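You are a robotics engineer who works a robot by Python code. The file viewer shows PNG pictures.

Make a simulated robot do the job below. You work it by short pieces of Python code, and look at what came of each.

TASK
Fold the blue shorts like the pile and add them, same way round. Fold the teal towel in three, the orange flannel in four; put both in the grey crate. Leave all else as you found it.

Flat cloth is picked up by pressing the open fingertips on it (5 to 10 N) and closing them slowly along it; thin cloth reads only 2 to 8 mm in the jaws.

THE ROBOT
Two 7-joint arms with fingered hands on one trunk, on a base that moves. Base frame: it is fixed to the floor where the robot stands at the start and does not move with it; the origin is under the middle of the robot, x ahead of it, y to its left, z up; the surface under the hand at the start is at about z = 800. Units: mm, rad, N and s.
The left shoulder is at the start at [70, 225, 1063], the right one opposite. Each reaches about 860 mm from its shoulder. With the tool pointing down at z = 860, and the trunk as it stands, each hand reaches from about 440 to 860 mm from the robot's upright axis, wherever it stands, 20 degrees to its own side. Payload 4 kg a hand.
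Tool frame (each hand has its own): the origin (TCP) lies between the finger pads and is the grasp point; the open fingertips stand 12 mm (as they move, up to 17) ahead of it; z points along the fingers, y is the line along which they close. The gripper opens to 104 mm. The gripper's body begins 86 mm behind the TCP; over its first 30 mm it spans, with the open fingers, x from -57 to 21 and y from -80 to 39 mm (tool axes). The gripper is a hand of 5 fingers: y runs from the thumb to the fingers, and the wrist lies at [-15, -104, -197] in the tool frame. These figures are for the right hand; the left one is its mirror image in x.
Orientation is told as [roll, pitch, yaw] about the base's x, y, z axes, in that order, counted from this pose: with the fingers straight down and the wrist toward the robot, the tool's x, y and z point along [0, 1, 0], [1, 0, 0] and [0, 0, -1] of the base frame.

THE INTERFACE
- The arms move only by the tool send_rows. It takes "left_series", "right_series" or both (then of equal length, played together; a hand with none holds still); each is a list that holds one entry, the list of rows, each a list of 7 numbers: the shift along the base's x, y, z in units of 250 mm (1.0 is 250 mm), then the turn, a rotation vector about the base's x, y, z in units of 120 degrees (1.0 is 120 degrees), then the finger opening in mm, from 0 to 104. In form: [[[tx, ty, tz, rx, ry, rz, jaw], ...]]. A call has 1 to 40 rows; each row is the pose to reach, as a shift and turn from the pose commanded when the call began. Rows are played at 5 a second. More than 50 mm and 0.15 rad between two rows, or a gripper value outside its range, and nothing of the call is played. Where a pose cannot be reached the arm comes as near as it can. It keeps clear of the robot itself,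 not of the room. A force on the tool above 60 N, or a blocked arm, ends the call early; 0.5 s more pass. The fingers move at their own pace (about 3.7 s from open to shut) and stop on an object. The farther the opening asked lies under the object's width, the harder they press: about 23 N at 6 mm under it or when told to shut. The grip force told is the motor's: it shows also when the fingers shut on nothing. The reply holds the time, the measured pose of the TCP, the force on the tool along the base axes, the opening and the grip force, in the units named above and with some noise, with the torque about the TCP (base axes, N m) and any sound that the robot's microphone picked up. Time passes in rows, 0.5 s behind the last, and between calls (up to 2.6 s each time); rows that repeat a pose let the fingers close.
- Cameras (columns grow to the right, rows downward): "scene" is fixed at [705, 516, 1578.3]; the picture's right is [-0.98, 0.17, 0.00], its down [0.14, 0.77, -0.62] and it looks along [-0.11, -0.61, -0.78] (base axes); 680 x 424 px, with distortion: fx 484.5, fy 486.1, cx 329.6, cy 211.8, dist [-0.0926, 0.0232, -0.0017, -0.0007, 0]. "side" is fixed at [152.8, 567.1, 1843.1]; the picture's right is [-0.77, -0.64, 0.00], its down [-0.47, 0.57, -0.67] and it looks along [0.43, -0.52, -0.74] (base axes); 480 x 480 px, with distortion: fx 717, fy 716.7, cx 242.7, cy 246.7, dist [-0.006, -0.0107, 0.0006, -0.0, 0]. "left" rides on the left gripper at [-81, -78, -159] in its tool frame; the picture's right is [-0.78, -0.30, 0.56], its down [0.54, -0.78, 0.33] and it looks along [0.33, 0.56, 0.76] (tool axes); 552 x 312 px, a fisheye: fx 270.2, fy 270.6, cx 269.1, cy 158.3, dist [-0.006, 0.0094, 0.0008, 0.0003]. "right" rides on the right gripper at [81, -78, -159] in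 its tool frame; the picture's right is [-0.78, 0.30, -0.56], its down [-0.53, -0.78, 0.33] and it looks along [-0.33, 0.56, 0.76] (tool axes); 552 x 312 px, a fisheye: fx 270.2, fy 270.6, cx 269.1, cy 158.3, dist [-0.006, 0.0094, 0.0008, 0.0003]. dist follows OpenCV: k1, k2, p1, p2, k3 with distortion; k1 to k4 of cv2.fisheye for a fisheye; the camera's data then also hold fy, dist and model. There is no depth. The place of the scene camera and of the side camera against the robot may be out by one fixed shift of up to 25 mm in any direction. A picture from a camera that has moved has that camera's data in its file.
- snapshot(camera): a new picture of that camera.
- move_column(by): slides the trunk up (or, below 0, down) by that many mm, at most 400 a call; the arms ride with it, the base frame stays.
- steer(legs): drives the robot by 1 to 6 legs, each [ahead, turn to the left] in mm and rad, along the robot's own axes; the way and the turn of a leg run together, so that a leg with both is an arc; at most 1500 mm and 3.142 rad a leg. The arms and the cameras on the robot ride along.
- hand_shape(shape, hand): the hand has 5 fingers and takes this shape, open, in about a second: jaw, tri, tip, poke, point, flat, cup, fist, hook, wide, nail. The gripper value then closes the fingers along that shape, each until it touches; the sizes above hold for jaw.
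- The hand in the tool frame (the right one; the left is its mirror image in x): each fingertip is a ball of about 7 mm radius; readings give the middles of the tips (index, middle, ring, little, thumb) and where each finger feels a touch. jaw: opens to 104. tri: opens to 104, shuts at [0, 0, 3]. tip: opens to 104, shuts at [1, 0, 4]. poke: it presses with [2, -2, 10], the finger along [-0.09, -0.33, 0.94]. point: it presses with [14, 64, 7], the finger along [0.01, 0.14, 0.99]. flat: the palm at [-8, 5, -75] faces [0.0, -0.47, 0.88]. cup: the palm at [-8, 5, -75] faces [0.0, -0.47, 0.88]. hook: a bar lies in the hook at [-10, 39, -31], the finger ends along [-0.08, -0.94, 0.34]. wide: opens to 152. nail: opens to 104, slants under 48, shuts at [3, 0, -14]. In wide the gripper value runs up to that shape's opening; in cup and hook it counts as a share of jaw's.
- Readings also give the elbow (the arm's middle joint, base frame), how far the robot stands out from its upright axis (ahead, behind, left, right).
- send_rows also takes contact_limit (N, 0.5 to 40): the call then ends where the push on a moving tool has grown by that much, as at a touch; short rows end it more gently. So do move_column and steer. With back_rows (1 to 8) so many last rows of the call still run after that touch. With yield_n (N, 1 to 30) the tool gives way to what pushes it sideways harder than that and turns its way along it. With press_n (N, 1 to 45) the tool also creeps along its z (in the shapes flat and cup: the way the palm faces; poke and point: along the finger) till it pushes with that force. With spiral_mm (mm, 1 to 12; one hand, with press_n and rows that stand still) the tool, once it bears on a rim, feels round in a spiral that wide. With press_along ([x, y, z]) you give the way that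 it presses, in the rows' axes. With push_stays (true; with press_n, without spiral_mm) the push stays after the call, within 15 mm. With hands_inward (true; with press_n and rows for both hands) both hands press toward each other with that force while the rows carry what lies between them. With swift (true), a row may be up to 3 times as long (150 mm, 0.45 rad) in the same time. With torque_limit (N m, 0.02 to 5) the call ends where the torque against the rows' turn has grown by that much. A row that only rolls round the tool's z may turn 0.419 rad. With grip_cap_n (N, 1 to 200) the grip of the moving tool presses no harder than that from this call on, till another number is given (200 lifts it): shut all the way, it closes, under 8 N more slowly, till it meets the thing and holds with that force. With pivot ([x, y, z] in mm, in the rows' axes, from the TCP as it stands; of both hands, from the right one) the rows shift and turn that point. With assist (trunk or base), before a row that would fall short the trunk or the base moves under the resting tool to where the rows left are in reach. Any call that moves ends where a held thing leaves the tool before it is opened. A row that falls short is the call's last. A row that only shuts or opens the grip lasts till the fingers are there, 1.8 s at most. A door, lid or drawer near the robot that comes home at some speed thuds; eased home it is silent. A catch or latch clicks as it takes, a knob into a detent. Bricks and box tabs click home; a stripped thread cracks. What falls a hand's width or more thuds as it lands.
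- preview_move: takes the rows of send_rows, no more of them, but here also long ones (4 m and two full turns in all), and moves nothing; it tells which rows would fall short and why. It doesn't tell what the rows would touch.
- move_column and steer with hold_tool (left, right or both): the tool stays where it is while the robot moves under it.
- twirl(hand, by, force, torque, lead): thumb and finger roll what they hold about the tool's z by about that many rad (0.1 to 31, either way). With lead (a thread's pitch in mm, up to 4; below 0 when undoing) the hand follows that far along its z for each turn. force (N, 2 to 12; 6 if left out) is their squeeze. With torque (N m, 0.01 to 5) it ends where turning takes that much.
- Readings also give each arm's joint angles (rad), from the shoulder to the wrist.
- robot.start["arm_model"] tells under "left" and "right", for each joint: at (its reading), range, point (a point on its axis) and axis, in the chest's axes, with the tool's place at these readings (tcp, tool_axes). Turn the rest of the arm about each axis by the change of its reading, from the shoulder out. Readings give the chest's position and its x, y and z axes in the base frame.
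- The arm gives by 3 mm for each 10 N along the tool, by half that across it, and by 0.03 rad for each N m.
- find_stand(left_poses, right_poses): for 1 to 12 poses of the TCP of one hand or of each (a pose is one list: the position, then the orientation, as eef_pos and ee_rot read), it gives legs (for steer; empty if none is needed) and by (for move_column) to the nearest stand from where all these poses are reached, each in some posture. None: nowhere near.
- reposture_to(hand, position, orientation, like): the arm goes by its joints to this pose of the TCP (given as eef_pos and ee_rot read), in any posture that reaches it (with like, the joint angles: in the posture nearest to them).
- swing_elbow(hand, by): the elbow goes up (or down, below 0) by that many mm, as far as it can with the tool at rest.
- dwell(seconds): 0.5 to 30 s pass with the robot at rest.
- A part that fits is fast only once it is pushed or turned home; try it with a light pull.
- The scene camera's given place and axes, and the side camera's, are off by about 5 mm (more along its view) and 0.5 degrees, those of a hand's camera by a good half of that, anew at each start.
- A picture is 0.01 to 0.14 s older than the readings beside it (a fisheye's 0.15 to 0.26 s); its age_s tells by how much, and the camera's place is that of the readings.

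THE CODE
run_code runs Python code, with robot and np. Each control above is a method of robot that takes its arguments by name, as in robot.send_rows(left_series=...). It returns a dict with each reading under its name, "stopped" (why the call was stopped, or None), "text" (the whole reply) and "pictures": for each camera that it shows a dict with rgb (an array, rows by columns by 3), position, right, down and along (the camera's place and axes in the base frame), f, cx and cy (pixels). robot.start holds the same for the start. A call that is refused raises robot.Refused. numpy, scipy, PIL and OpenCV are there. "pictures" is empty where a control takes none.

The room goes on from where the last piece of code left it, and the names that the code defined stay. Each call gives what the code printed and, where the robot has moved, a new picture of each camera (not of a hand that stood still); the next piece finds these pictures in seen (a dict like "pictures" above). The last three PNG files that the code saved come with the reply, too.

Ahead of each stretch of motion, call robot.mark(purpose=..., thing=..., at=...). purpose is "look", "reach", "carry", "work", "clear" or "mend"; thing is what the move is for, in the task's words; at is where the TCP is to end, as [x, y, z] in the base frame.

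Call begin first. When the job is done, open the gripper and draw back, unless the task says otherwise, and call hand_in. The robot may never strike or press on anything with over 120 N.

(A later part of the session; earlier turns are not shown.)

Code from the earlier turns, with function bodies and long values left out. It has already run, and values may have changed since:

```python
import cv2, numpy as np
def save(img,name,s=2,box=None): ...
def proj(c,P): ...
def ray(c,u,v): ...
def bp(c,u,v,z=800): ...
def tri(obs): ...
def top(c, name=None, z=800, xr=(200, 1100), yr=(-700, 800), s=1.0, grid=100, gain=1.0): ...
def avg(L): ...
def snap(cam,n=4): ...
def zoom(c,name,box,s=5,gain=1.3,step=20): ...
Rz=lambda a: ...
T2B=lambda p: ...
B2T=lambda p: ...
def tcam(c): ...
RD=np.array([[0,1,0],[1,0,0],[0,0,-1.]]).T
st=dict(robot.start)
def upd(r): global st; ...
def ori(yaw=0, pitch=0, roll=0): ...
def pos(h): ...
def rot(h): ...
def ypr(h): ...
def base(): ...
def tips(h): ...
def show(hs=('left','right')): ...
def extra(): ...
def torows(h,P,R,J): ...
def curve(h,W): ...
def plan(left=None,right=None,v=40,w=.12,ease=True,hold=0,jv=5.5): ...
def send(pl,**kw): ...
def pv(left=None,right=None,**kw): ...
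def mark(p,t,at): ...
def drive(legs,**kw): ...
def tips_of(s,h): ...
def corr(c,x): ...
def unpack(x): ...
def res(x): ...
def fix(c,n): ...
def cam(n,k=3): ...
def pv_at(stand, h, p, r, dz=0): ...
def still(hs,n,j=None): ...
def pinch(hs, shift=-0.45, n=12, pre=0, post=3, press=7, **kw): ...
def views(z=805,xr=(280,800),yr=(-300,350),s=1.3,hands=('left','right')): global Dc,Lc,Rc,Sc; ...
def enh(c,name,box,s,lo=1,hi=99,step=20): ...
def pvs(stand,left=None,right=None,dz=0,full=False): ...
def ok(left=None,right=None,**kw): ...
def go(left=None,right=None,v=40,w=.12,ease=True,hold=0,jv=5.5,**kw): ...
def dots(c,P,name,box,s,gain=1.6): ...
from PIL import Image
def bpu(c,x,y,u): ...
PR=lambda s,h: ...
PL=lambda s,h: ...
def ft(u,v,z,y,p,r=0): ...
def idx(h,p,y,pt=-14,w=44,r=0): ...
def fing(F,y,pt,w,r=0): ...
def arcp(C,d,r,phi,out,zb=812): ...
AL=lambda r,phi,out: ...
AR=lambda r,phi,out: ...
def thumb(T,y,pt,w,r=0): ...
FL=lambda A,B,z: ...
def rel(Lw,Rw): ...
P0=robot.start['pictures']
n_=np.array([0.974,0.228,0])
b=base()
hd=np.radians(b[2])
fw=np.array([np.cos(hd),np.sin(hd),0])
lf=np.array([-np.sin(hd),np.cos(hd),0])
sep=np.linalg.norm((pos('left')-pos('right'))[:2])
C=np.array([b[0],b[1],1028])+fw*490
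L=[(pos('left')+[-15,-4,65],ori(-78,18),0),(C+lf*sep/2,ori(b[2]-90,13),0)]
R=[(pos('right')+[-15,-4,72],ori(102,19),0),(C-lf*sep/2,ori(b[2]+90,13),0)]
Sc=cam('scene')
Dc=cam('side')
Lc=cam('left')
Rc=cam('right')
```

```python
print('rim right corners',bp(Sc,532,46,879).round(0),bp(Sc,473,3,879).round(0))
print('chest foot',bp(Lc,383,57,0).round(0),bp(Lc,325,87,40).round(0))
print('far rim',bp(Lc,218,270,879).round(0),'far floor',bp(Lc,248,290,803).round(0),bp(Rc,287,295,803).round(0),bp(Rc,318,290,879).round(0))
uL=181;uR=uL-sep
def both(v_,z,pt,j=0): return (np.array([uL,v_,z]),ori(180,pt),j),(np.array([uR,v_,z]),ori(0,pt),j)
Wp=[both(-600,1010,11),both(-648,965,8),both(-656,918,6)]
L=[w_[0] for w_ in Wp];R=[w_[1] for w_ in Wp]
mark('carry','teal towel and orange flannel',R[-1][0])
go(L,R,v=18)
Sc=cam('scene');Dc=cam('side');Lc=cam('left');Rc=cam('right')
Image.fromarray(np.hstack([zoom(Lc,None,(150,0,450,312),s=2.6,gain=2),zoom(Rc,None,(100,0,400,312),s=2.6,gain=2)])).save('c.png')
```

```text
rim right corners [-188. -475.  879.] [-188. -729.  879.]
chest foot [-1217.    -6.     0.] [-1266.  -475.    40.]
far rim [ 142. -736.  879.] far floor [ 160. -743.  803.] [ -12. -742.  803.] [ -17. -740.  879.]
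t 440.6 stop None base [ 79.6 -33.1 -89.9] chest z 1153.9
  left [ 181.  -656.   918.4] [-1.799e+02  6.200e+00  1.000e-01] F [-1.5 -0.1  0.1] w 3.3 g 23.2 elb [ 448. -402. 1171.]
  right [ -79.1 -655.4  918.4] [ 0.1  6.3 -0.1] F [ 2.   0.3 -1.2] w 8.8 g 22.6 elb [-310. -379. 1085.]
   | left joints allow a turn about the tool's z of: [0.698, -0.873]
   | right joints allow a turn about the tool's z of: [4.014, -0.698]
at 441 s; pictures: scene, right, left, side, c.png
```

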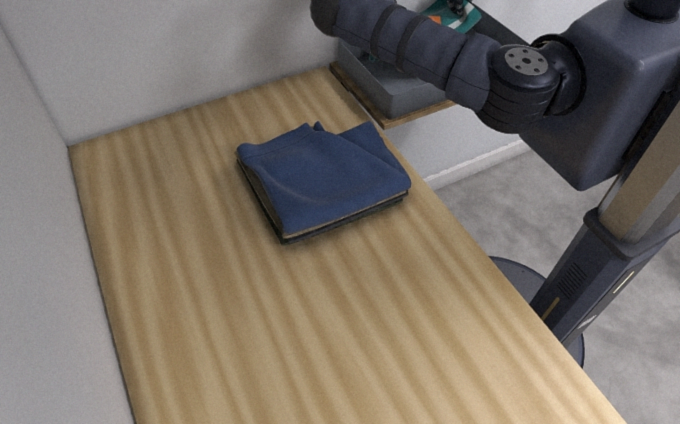

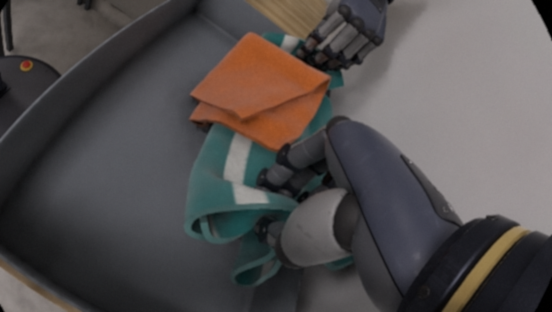

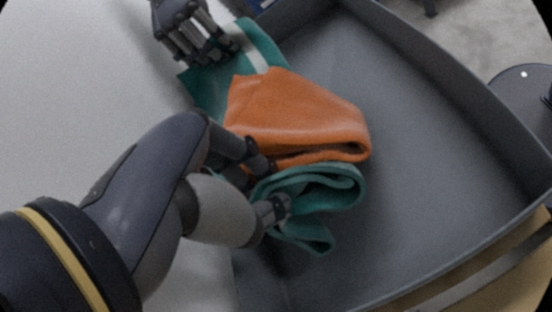

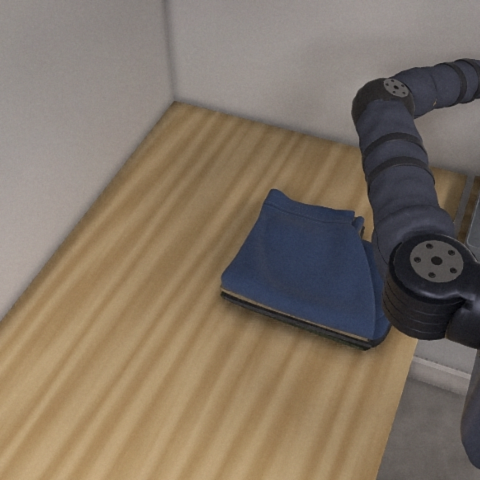

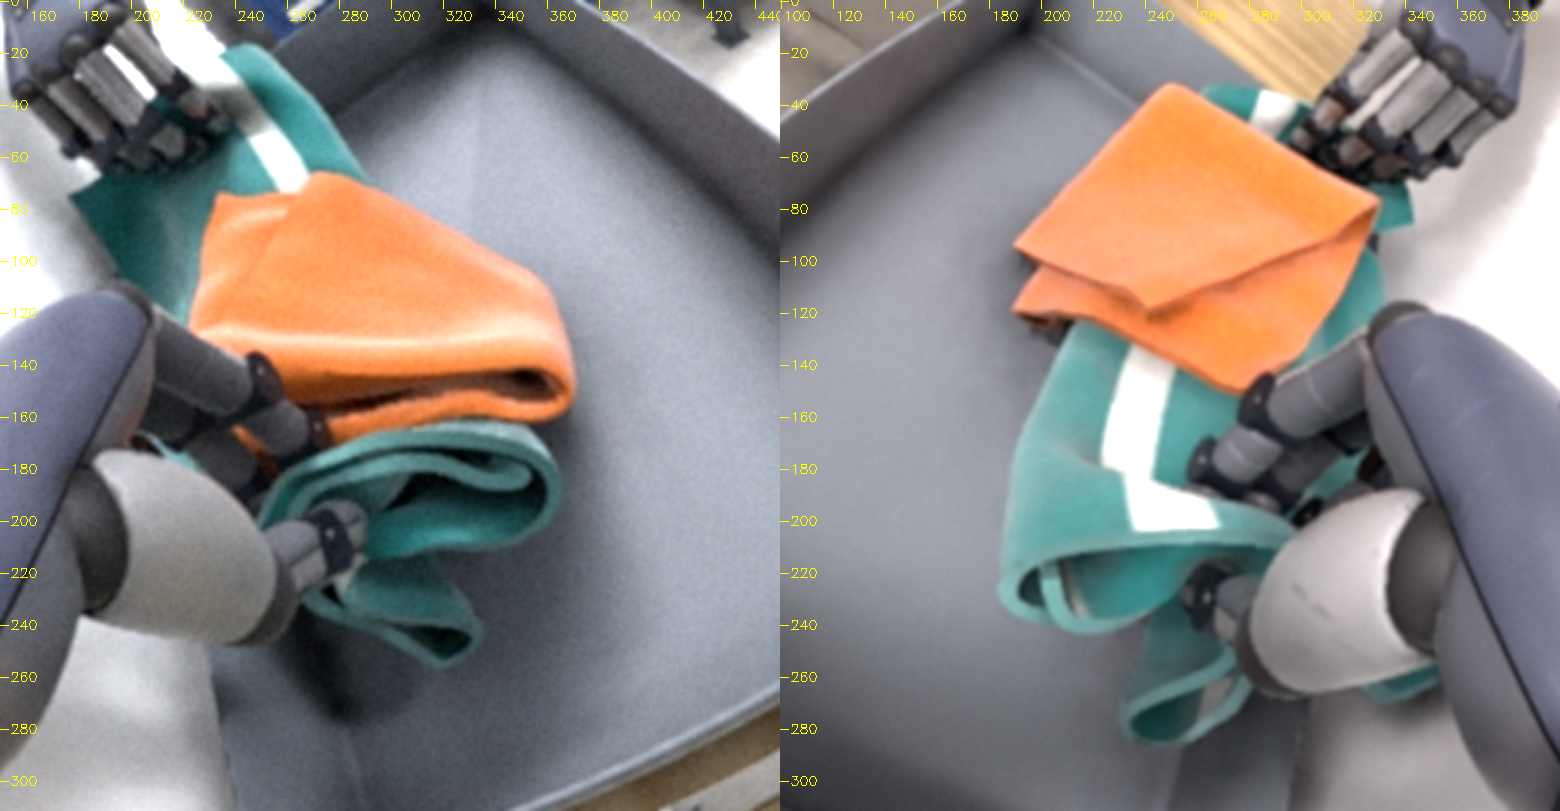

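```python
uL=179;uR=uL-sep
Wp=[both(-656,893,5),both(-636,877,4),both(-612,858,3)]
L=[w_[0] for w_ in Wp];R=[w_[1] for w_ in Wp]
go(L,R,v=11)
Sc=cam('scene');Dc=cam('side');Lc=cam('left');Rc=cam('right')
Image.fromarray(np.hstack([zoom(Lc,None,(150,0,450,312),s=2.6,gain=2),zoom(Rc,None,(100,0,400,312),s=2.6,gain=2)])).save('c.png')
Image.fromarray(np.hstack([top(c,None,z=808,xr=(-220,320),yr=(-780,-400),s=1.35,grid=50,gain=1.9) for c in (Lc,Rc)])).save('b.png')
```

```text
t 443.2 stop None base [ 79.6 -33.1 -89.9] chest z 1154.1
  left [ 179.2 -612.   858. ] [180.    3.1   0. ] F [-1.8  0.4  1.7] w 3.3 g 23.4 elb [ 468. -393. 1158.]
  right [ -81.8 -612.4  858.5] [-0.3  2.7 -0.1] F [ 1.5 -1.5 -1.1] w 8.8 g 22.9 elb [-339. -351. 1063.]
   | left joints allow a turn about the tool's z of: [5.236, -0.698]
   | right joints allow a turn about the tool's z of: [3.84, -1.92]
at 444 s; pictures: scene, right, left, side, c.png, b.png
```

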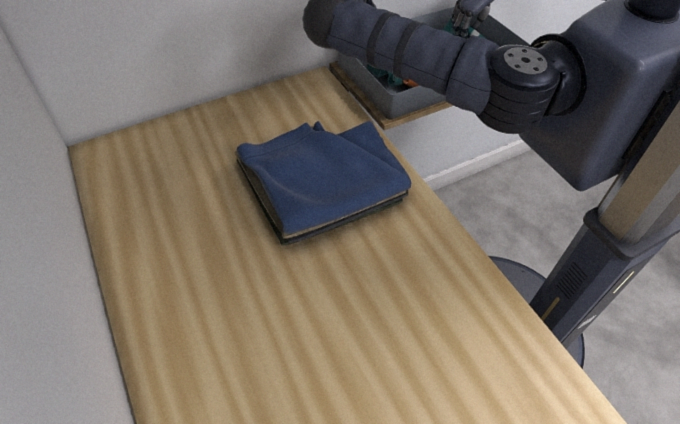

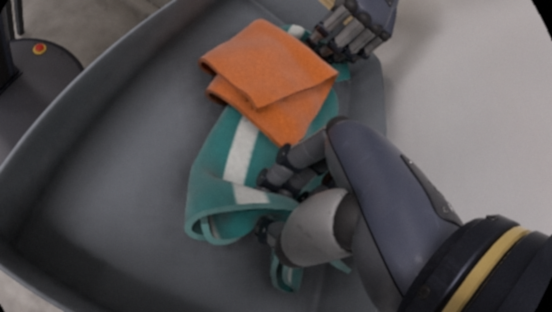

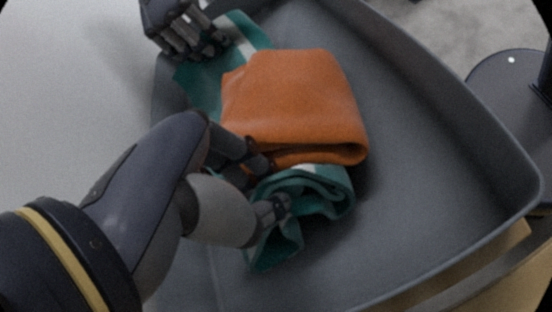

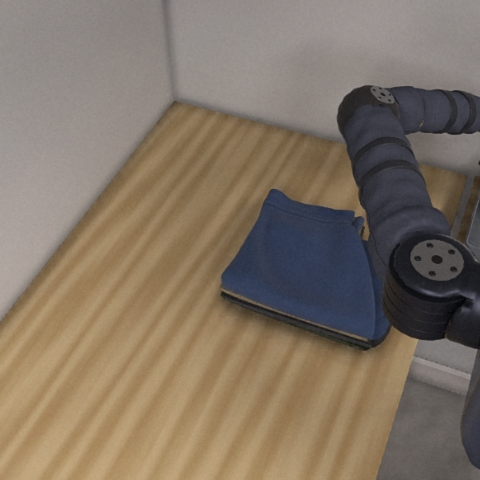

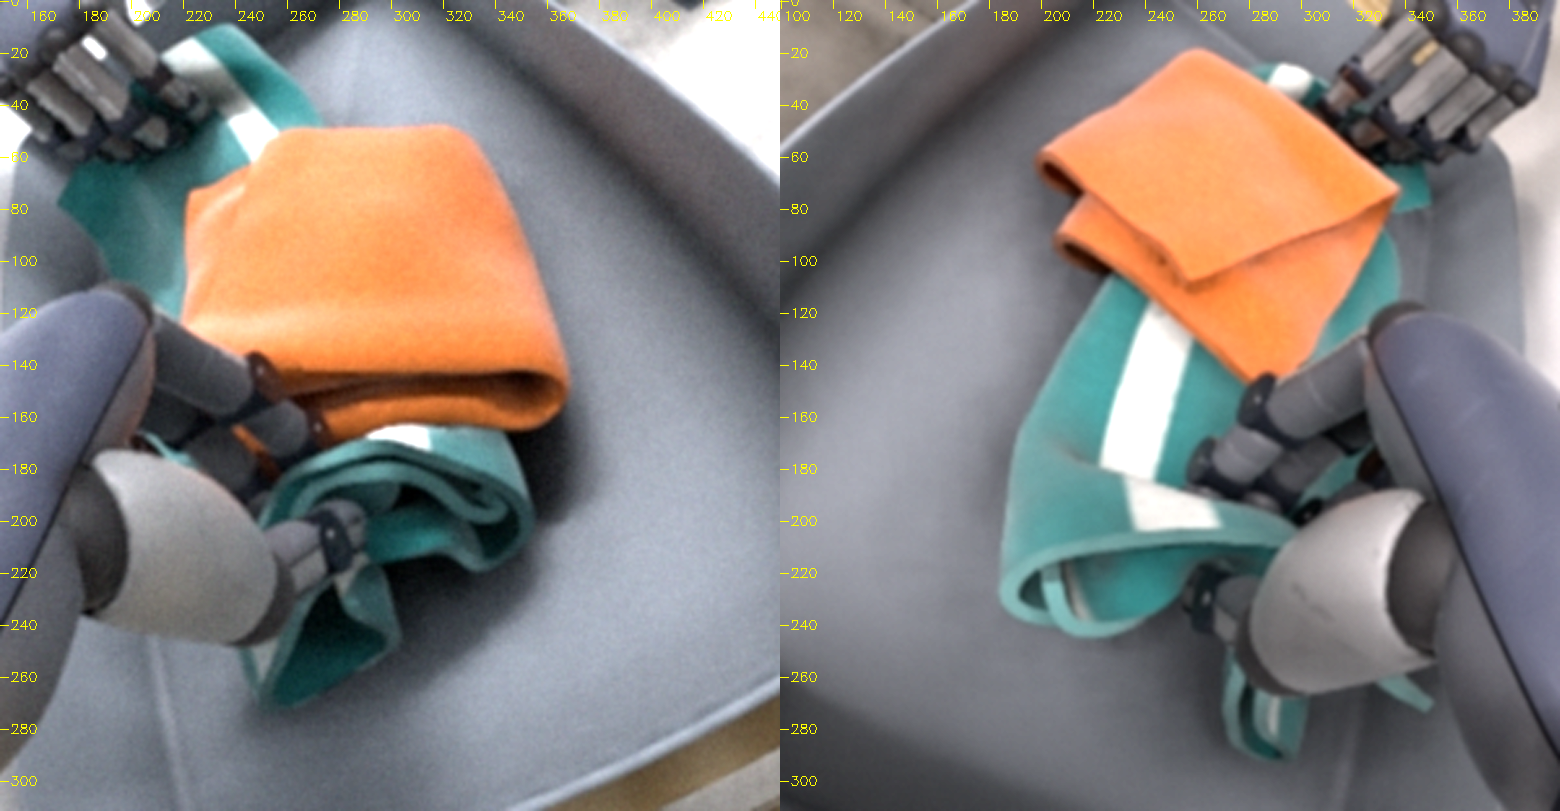

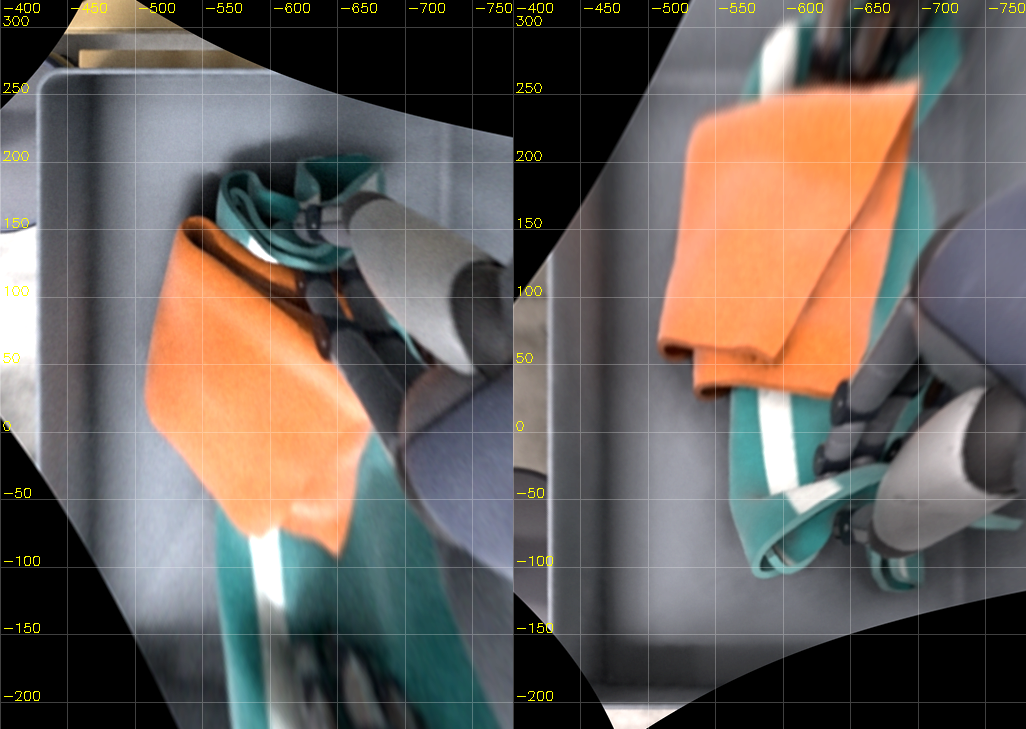

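```python
uL=181;uR=uL-sep-3
Wp=[both(-610,842,3),both(-612,825,3)]
L=[w_[0] for w_ in Wp];R=[w_[1] for w_ in Wp]
go(L,R,v=8)
Sc=cam('scene');Dc=cam('side');Lc=cam('left');Rc=cam('right')
Image.fromarray(np.hstack([zoom(Lc,None,(150,0,450,312),s=2.6,gain=2),zoom(Rc,None,(100,0,400,312),s=2.6,gain=2)])).save('c.png')
Image.fromarray(np.hstack([top(c,None,z=808,xr=(-220,320),yr=(-780,-400),s=1.35,grid=50,gain=1.9) for c in (Lc,Rc)])).save('b.png')
```

```text
t 445.5 stop None base [ 79.6 -33.1 -89.9] chest z 1154.2
  left [ 180.4 -611.5  827.9] [ 1.799e+02  2.900e+00 -1.000e-01] F [-1.6  1.2  7.3] w 3.3 g 22.9 elb [ 462. -395. 1140.]
  right [ -81.6 -611.4  826.7] [ 0.3  2.8 -0.2] F [1.2 0.9 3.1] w 8.8 g 22.9 elb [-333. -350. 1047.]
   | left joints allow a turn about the tool's z of: [5.236, -0.698]
   | right joints allow a turn about the tool's z of: [3.84, -1.92]
at 446 s; pictures: scene, right, left, side, c.png, b.png
```

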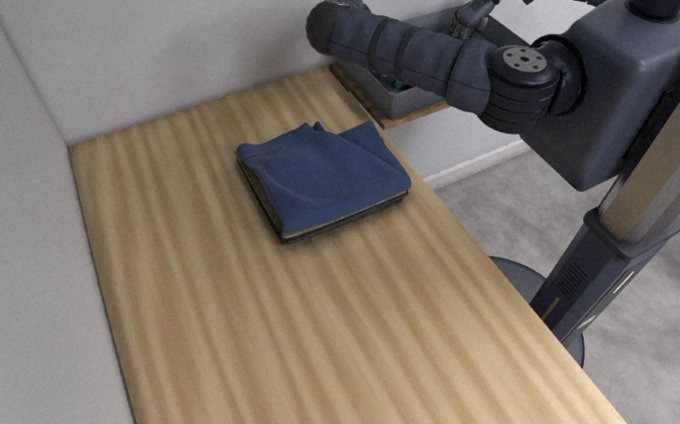

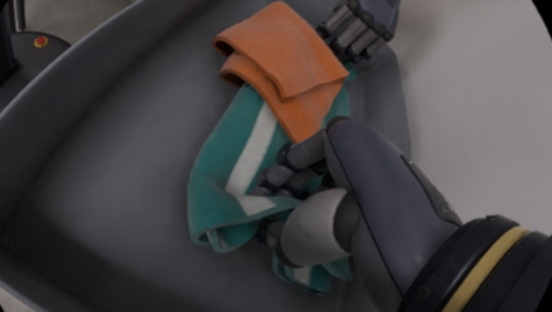

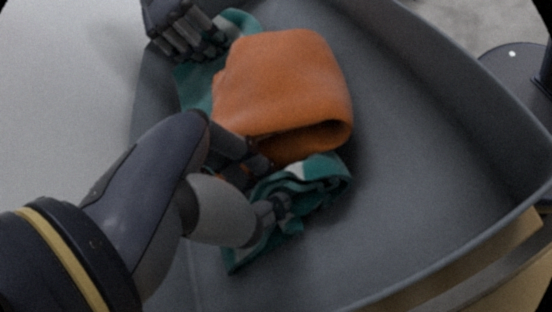

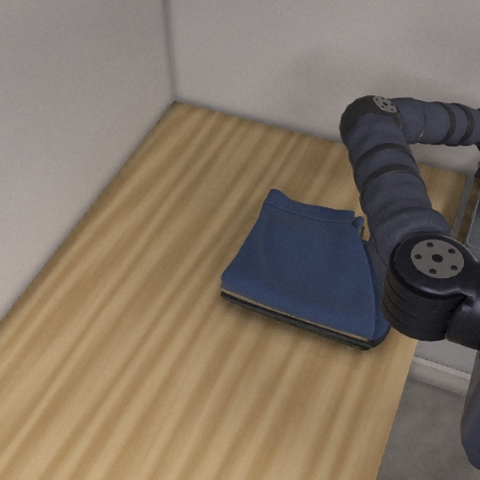

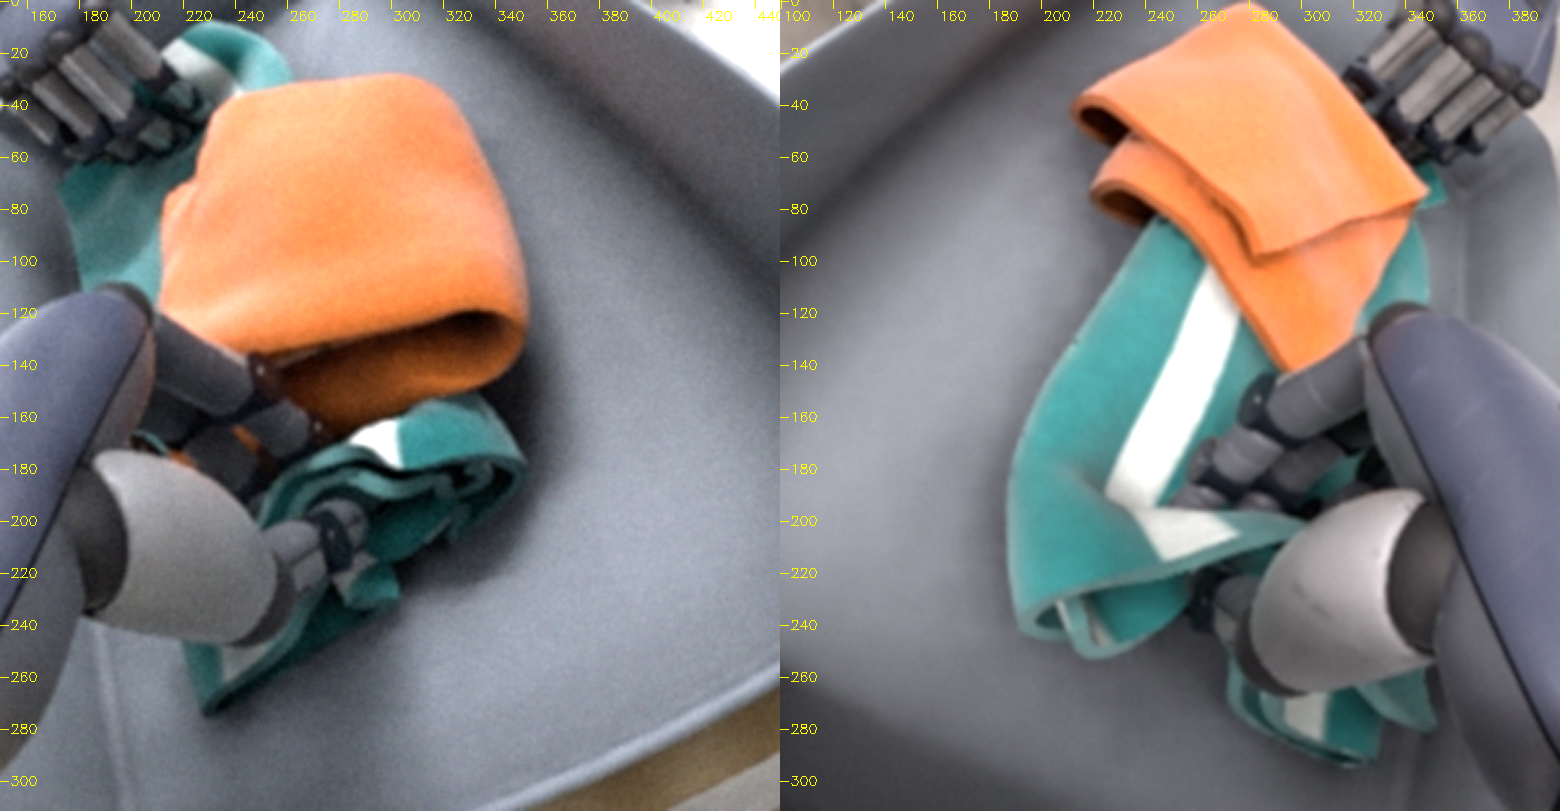

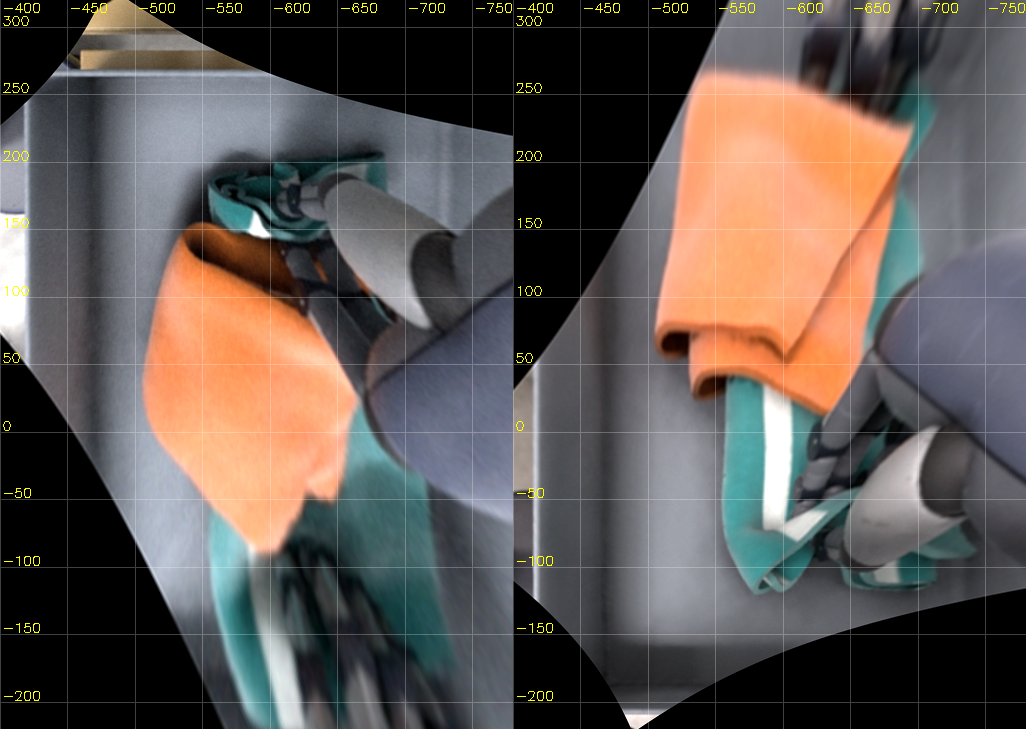

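```python
mark('mend','teal towel',(uR,-582,843))
Wp=[both(-608,843,3),both(-595,846,3),both(-578,843,3)]
L=[w_[0] for w_ in Wp];R=[w_[1] for w_ in Wp]
go(L,R,v=8)
Sc=cam('scene');Dc=cam('side');Lc=cam('left');Rc=cam('right')
Image.fromarray(np.hstack([zoom(Lc,None,(150,0,450,312),s=2.6,gain=2.2),zoom(Rc,None,(100,0,400,312),s=2.6,gain=2.2)])).save('c.png')
Image.fromarray(np.hstack([top(c,None,z=808,xr=(-220,320),yr=(-780,-400),s=1.35,grid=50,gain=1.9) for c in (Lc,Rc)])).save('b.png')
```

```text
t 447.4 stop None base [ 79.6 -33.1 -89.9] chest z 1155.0
  left [ 181.7 -577.8  840.1] [ 1.8e+02  2.7e+00 -1.0e-01] F [-2.8 -0.5  0.3] w 3.3 g 22.8 elb [ 484. -383. 1163.]
  right [ -82.2 -578.2  841.4] [0.  3.1 0.1] F [ 3.8 -0.9 -0.1] w 8.8 g 23.3 elb [-360. -330. 1056.]
   | left joints allow a turn about the tool's z of: [5.411, -0.524]
   | right joints allow a turn about the tool's z of: [3.665, -2.094]
at 448 s; pictures: scene, right, left, side, c.png, b.png
```

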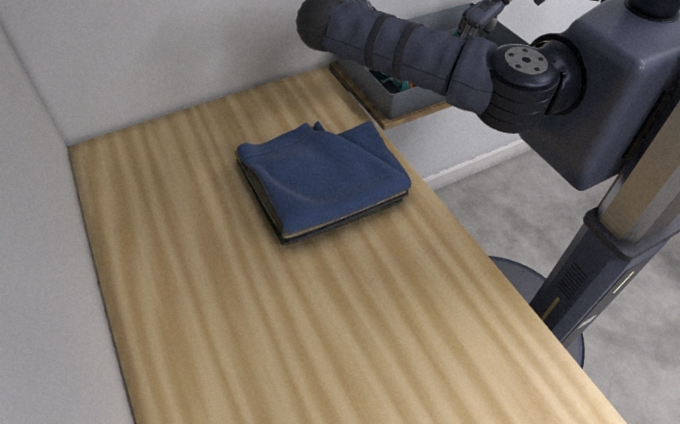

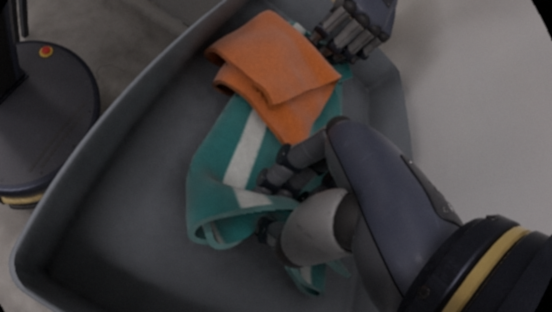

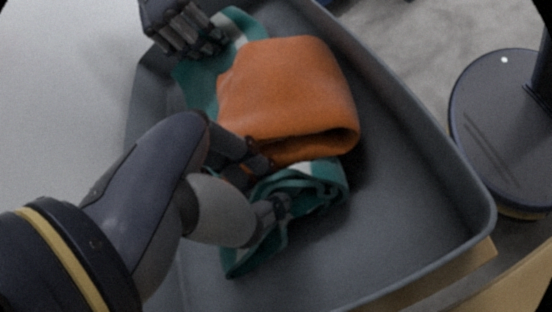

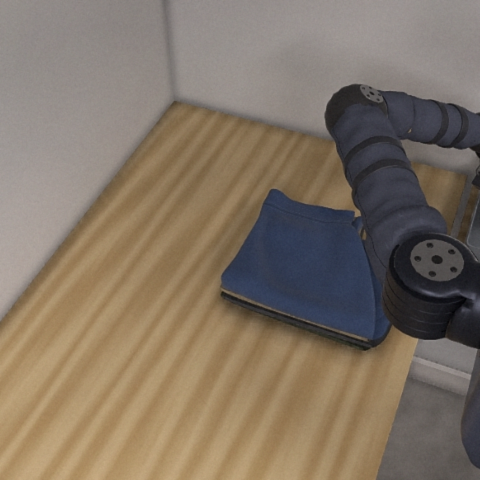

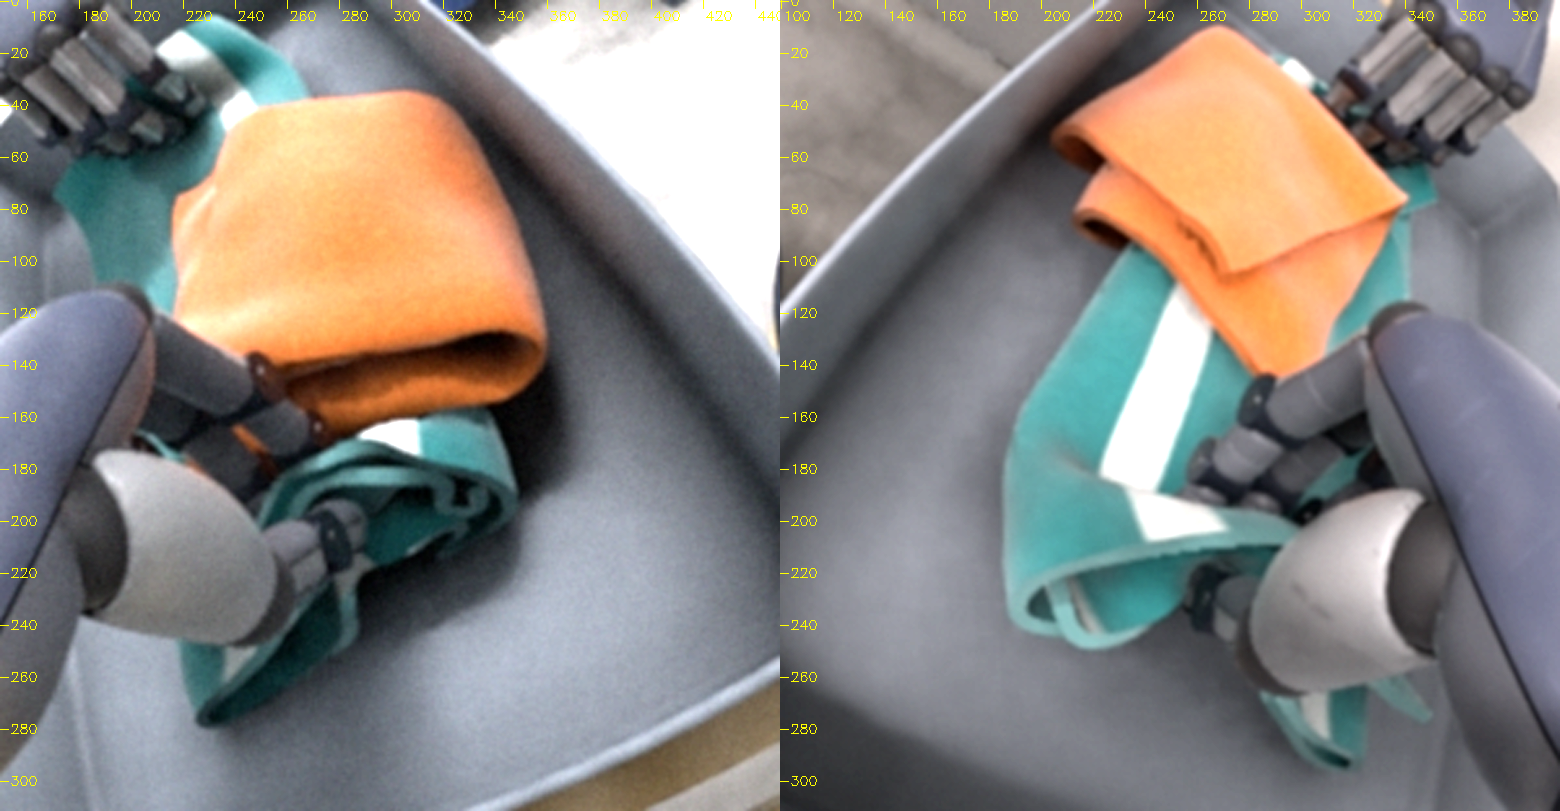

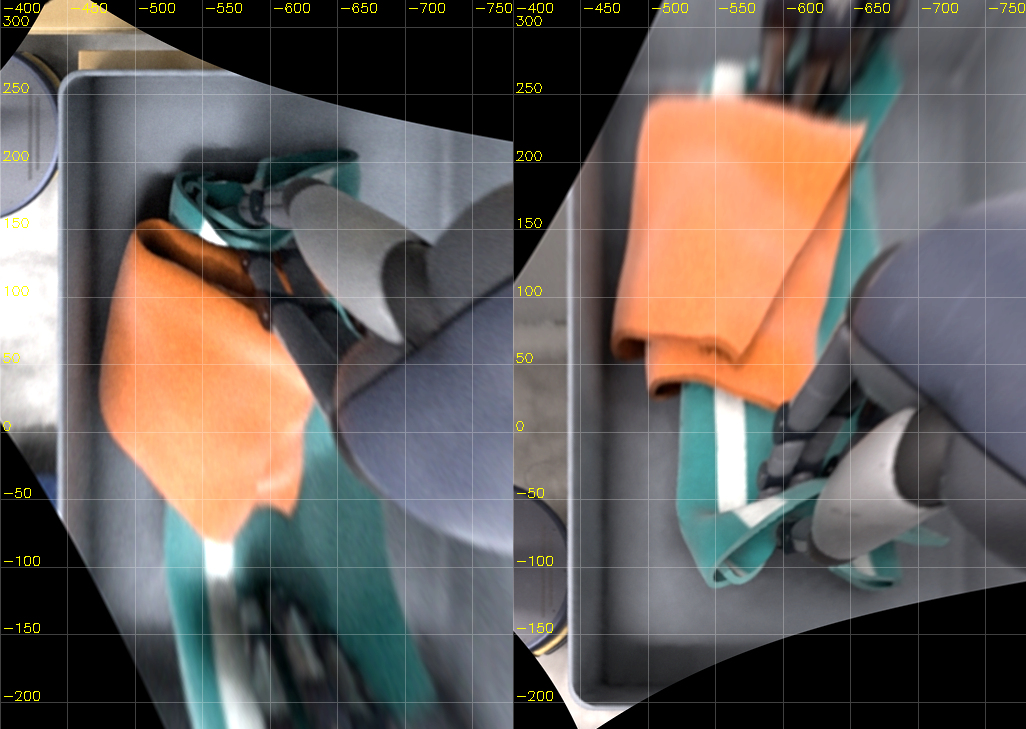

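```python
mark('carry','teal towel and orange flannel',(uR,-614,828))
Wp=[both(-590,838,4),both(-606,833,5),both(-616,829,6)]
L=[w_[0] for w_ in Wp];R=[w_[1] for w_ in Wp]
go(L,R,v=8)
Sc=cam('scene');Dc=cam('side');Lc=cam('left');Rc=cam('right')
Image.fromarray(np.hstack([zoom(Lc,None,(150,0,450,312),s=2.6,gain=2.2),zoom(Rc,None,(100,0,400,312),s=2.6,gain=2.2)])).save('c.png')
Image.fromarray(np.hstack([top(c,None,z=808,xr=(-220,320),yr=(-780,-400),s=1.35,grid=50,gain=1.9) for c in (Lc,Rc)])).save('b.png')
```

```text
t 449.4 stop None base [ 79.6 -33.1 -89.9] chest z 1155.0
  left [ 180.8 -616.2  829.5] [1.8e+02 5.9e+00 1.0e-01] F [-1.7  1.8  2. ] w 3.3 g 22.4 elb [ 465. -393. 1134.]
  right [ -82.8 -616.3  828.6] [0.1 6.1 0.1] F [ 1.4  1.5 -0.2] w 8.8 g 23.1 elb [-333. -349. 1044.]
   | left joints allow a turn about the tool's z of: [5.411, -0.698]
   | right joints allow a turn about the tool's z of: [4.014, -1.745]
at 449 s; pictures: scene, right, left, side, c.png, b.png
```

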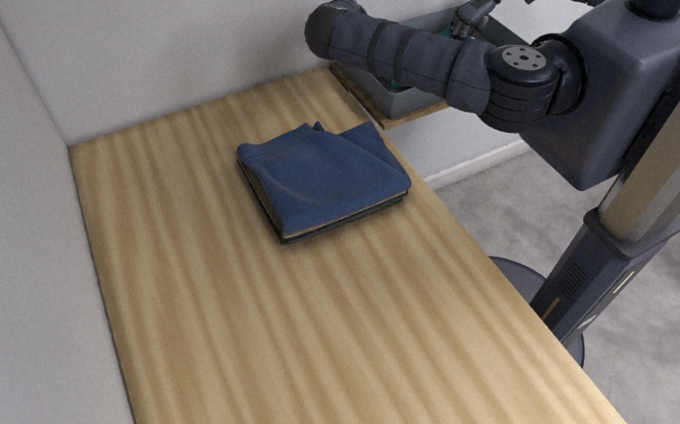

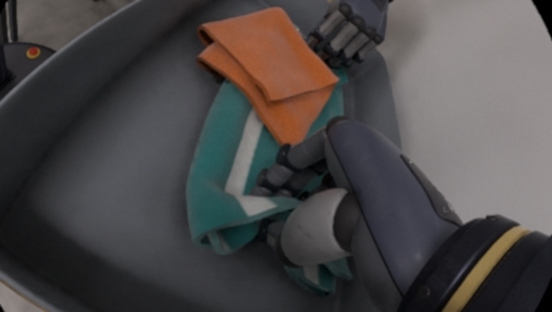

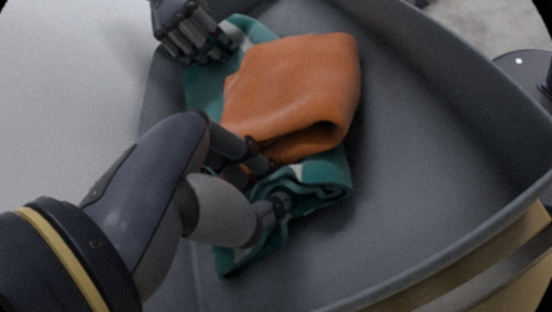

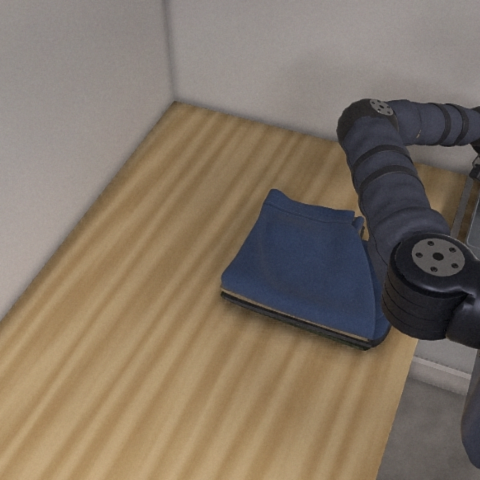

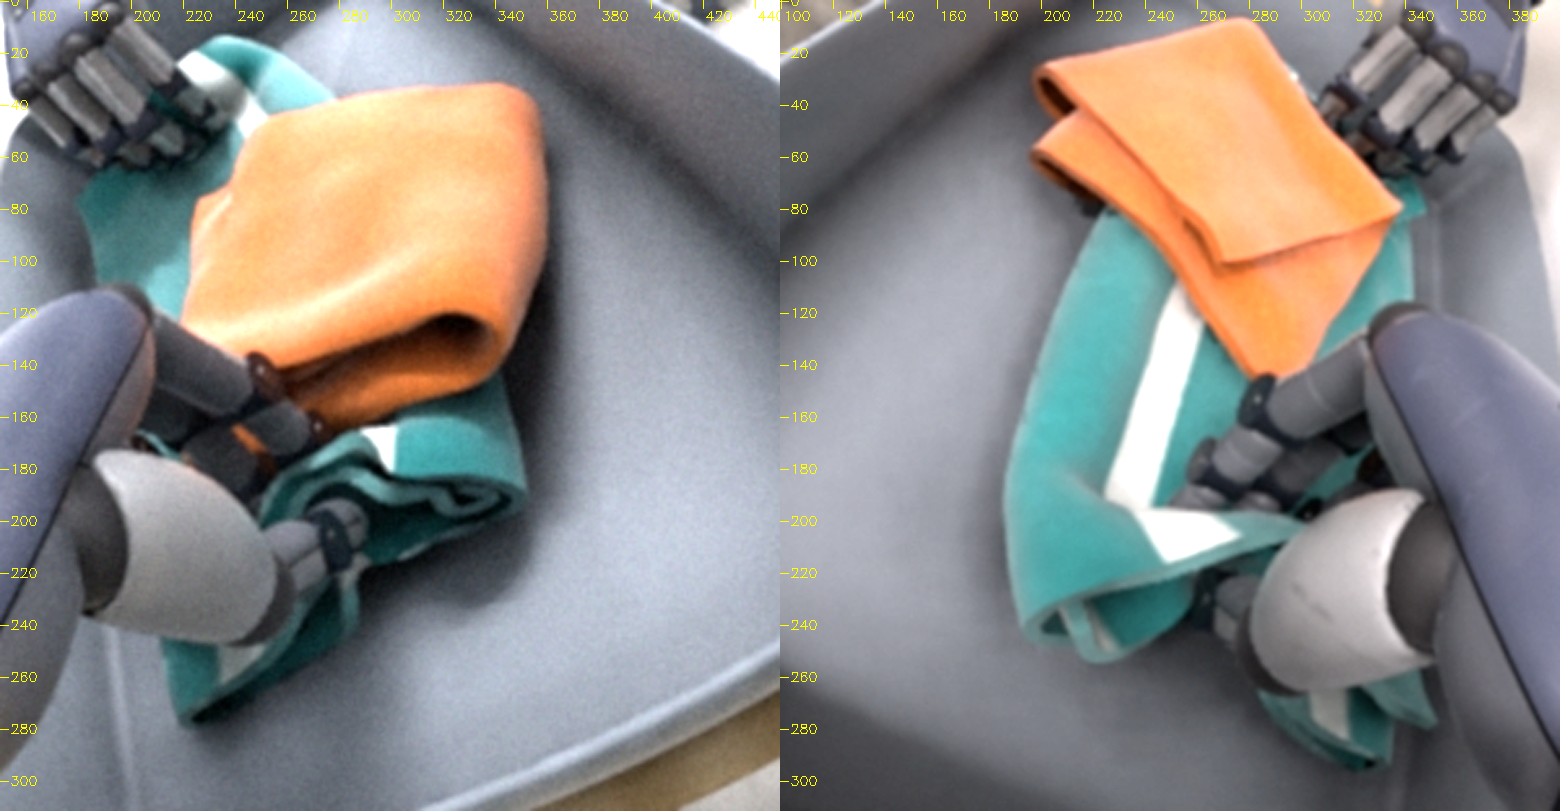

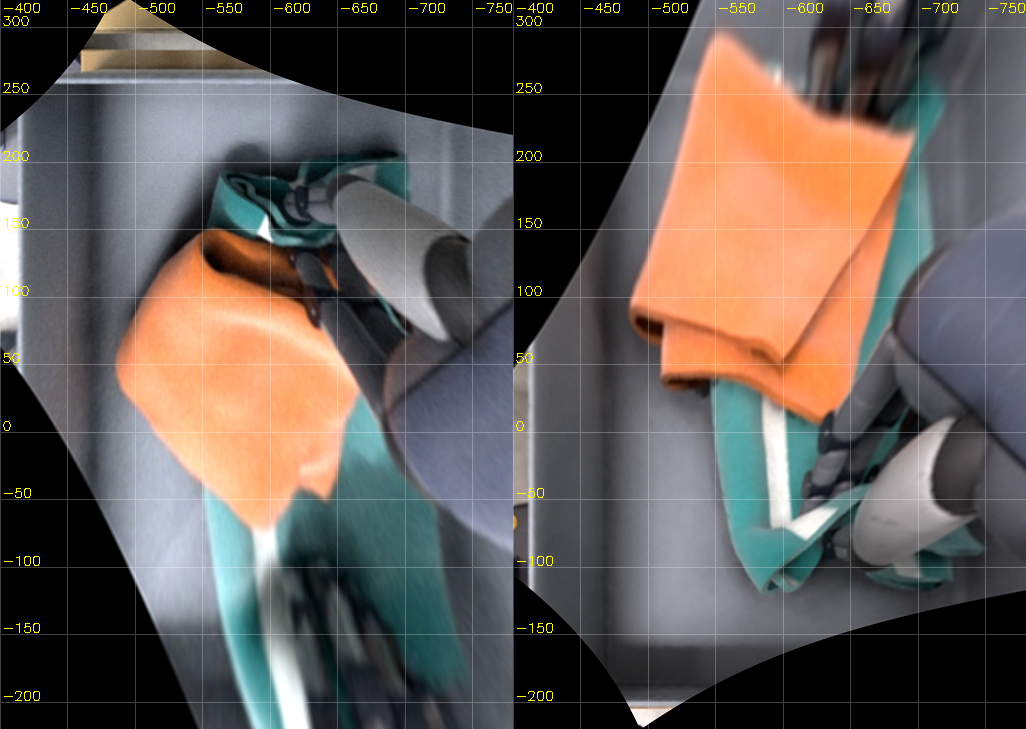

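```python
Ws={}
for h,Y,wc,wo,sg in (('left',180,4,36,1),('right',0,9,56,-1)):
    M=rot(h).as_matrix()@RD;F=pos(h)+M@np.array([0,wc/2+7,4]);o=np.array([sg,0,0.])
    Ws[h]=[fing(F+[0,0,-1],Y,5,20),fing(F+o*2+[0,0,2],Y,2,wo-4),fing(F+o*4+[0,0,9],Y,0,wo),fing(F+o*6+[0,0,40],Y,0,wo),fing(F+o*22+[0,12,125],Y,6,wo)]
mark('clear','teal towel and orange flannel',Ws['right'][-1][0])
go(Ws['left'],Ws['right'],v=18)
Sc=cam('scene');Dc=cam('side');Lc=cam('left');Rc=cam('right')
Image.fromarray(np.hstack([zoom(Lc,None,(150,0,450,312),s=2.6,gain=2.2),zoom(Rc,None,(100,0,400,312),s=2.6,gain=2.2)])).save('c.png')
Image.fromarray(np.hstack([top(c,None,z=815,xr=(-220,320),yr=(-780,-400),s=1.35,grid=50,gain=1.9) for c in (Lc,Rc)])).save('b.png')
```

```text
t 454.2 stop None base [ 79.6 -33.1 -89.9] chest z 1153.6
  left [ 218.9 -604.5  951.4] [-179.8    6.    -0.2] F [-1.2 -1.  -0.3] w 35.2 g 0.0 elb [ 507. -363. 1199.]
  right [-127.1 -604.1  950.3] [-0.2  6.1  0.1] F [-0.1  0.4 -2.3] w 54.8 g 0.0 elb [-371. -334. 1096.]
   | left joints allow a turn about the tool's z of: [5.411, -0.698]
   | right joints allow a turn about the tool's z of: [4.189, -1.92]
at 454 s; pictures: scene, right, left, side, c.png, b.png
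```

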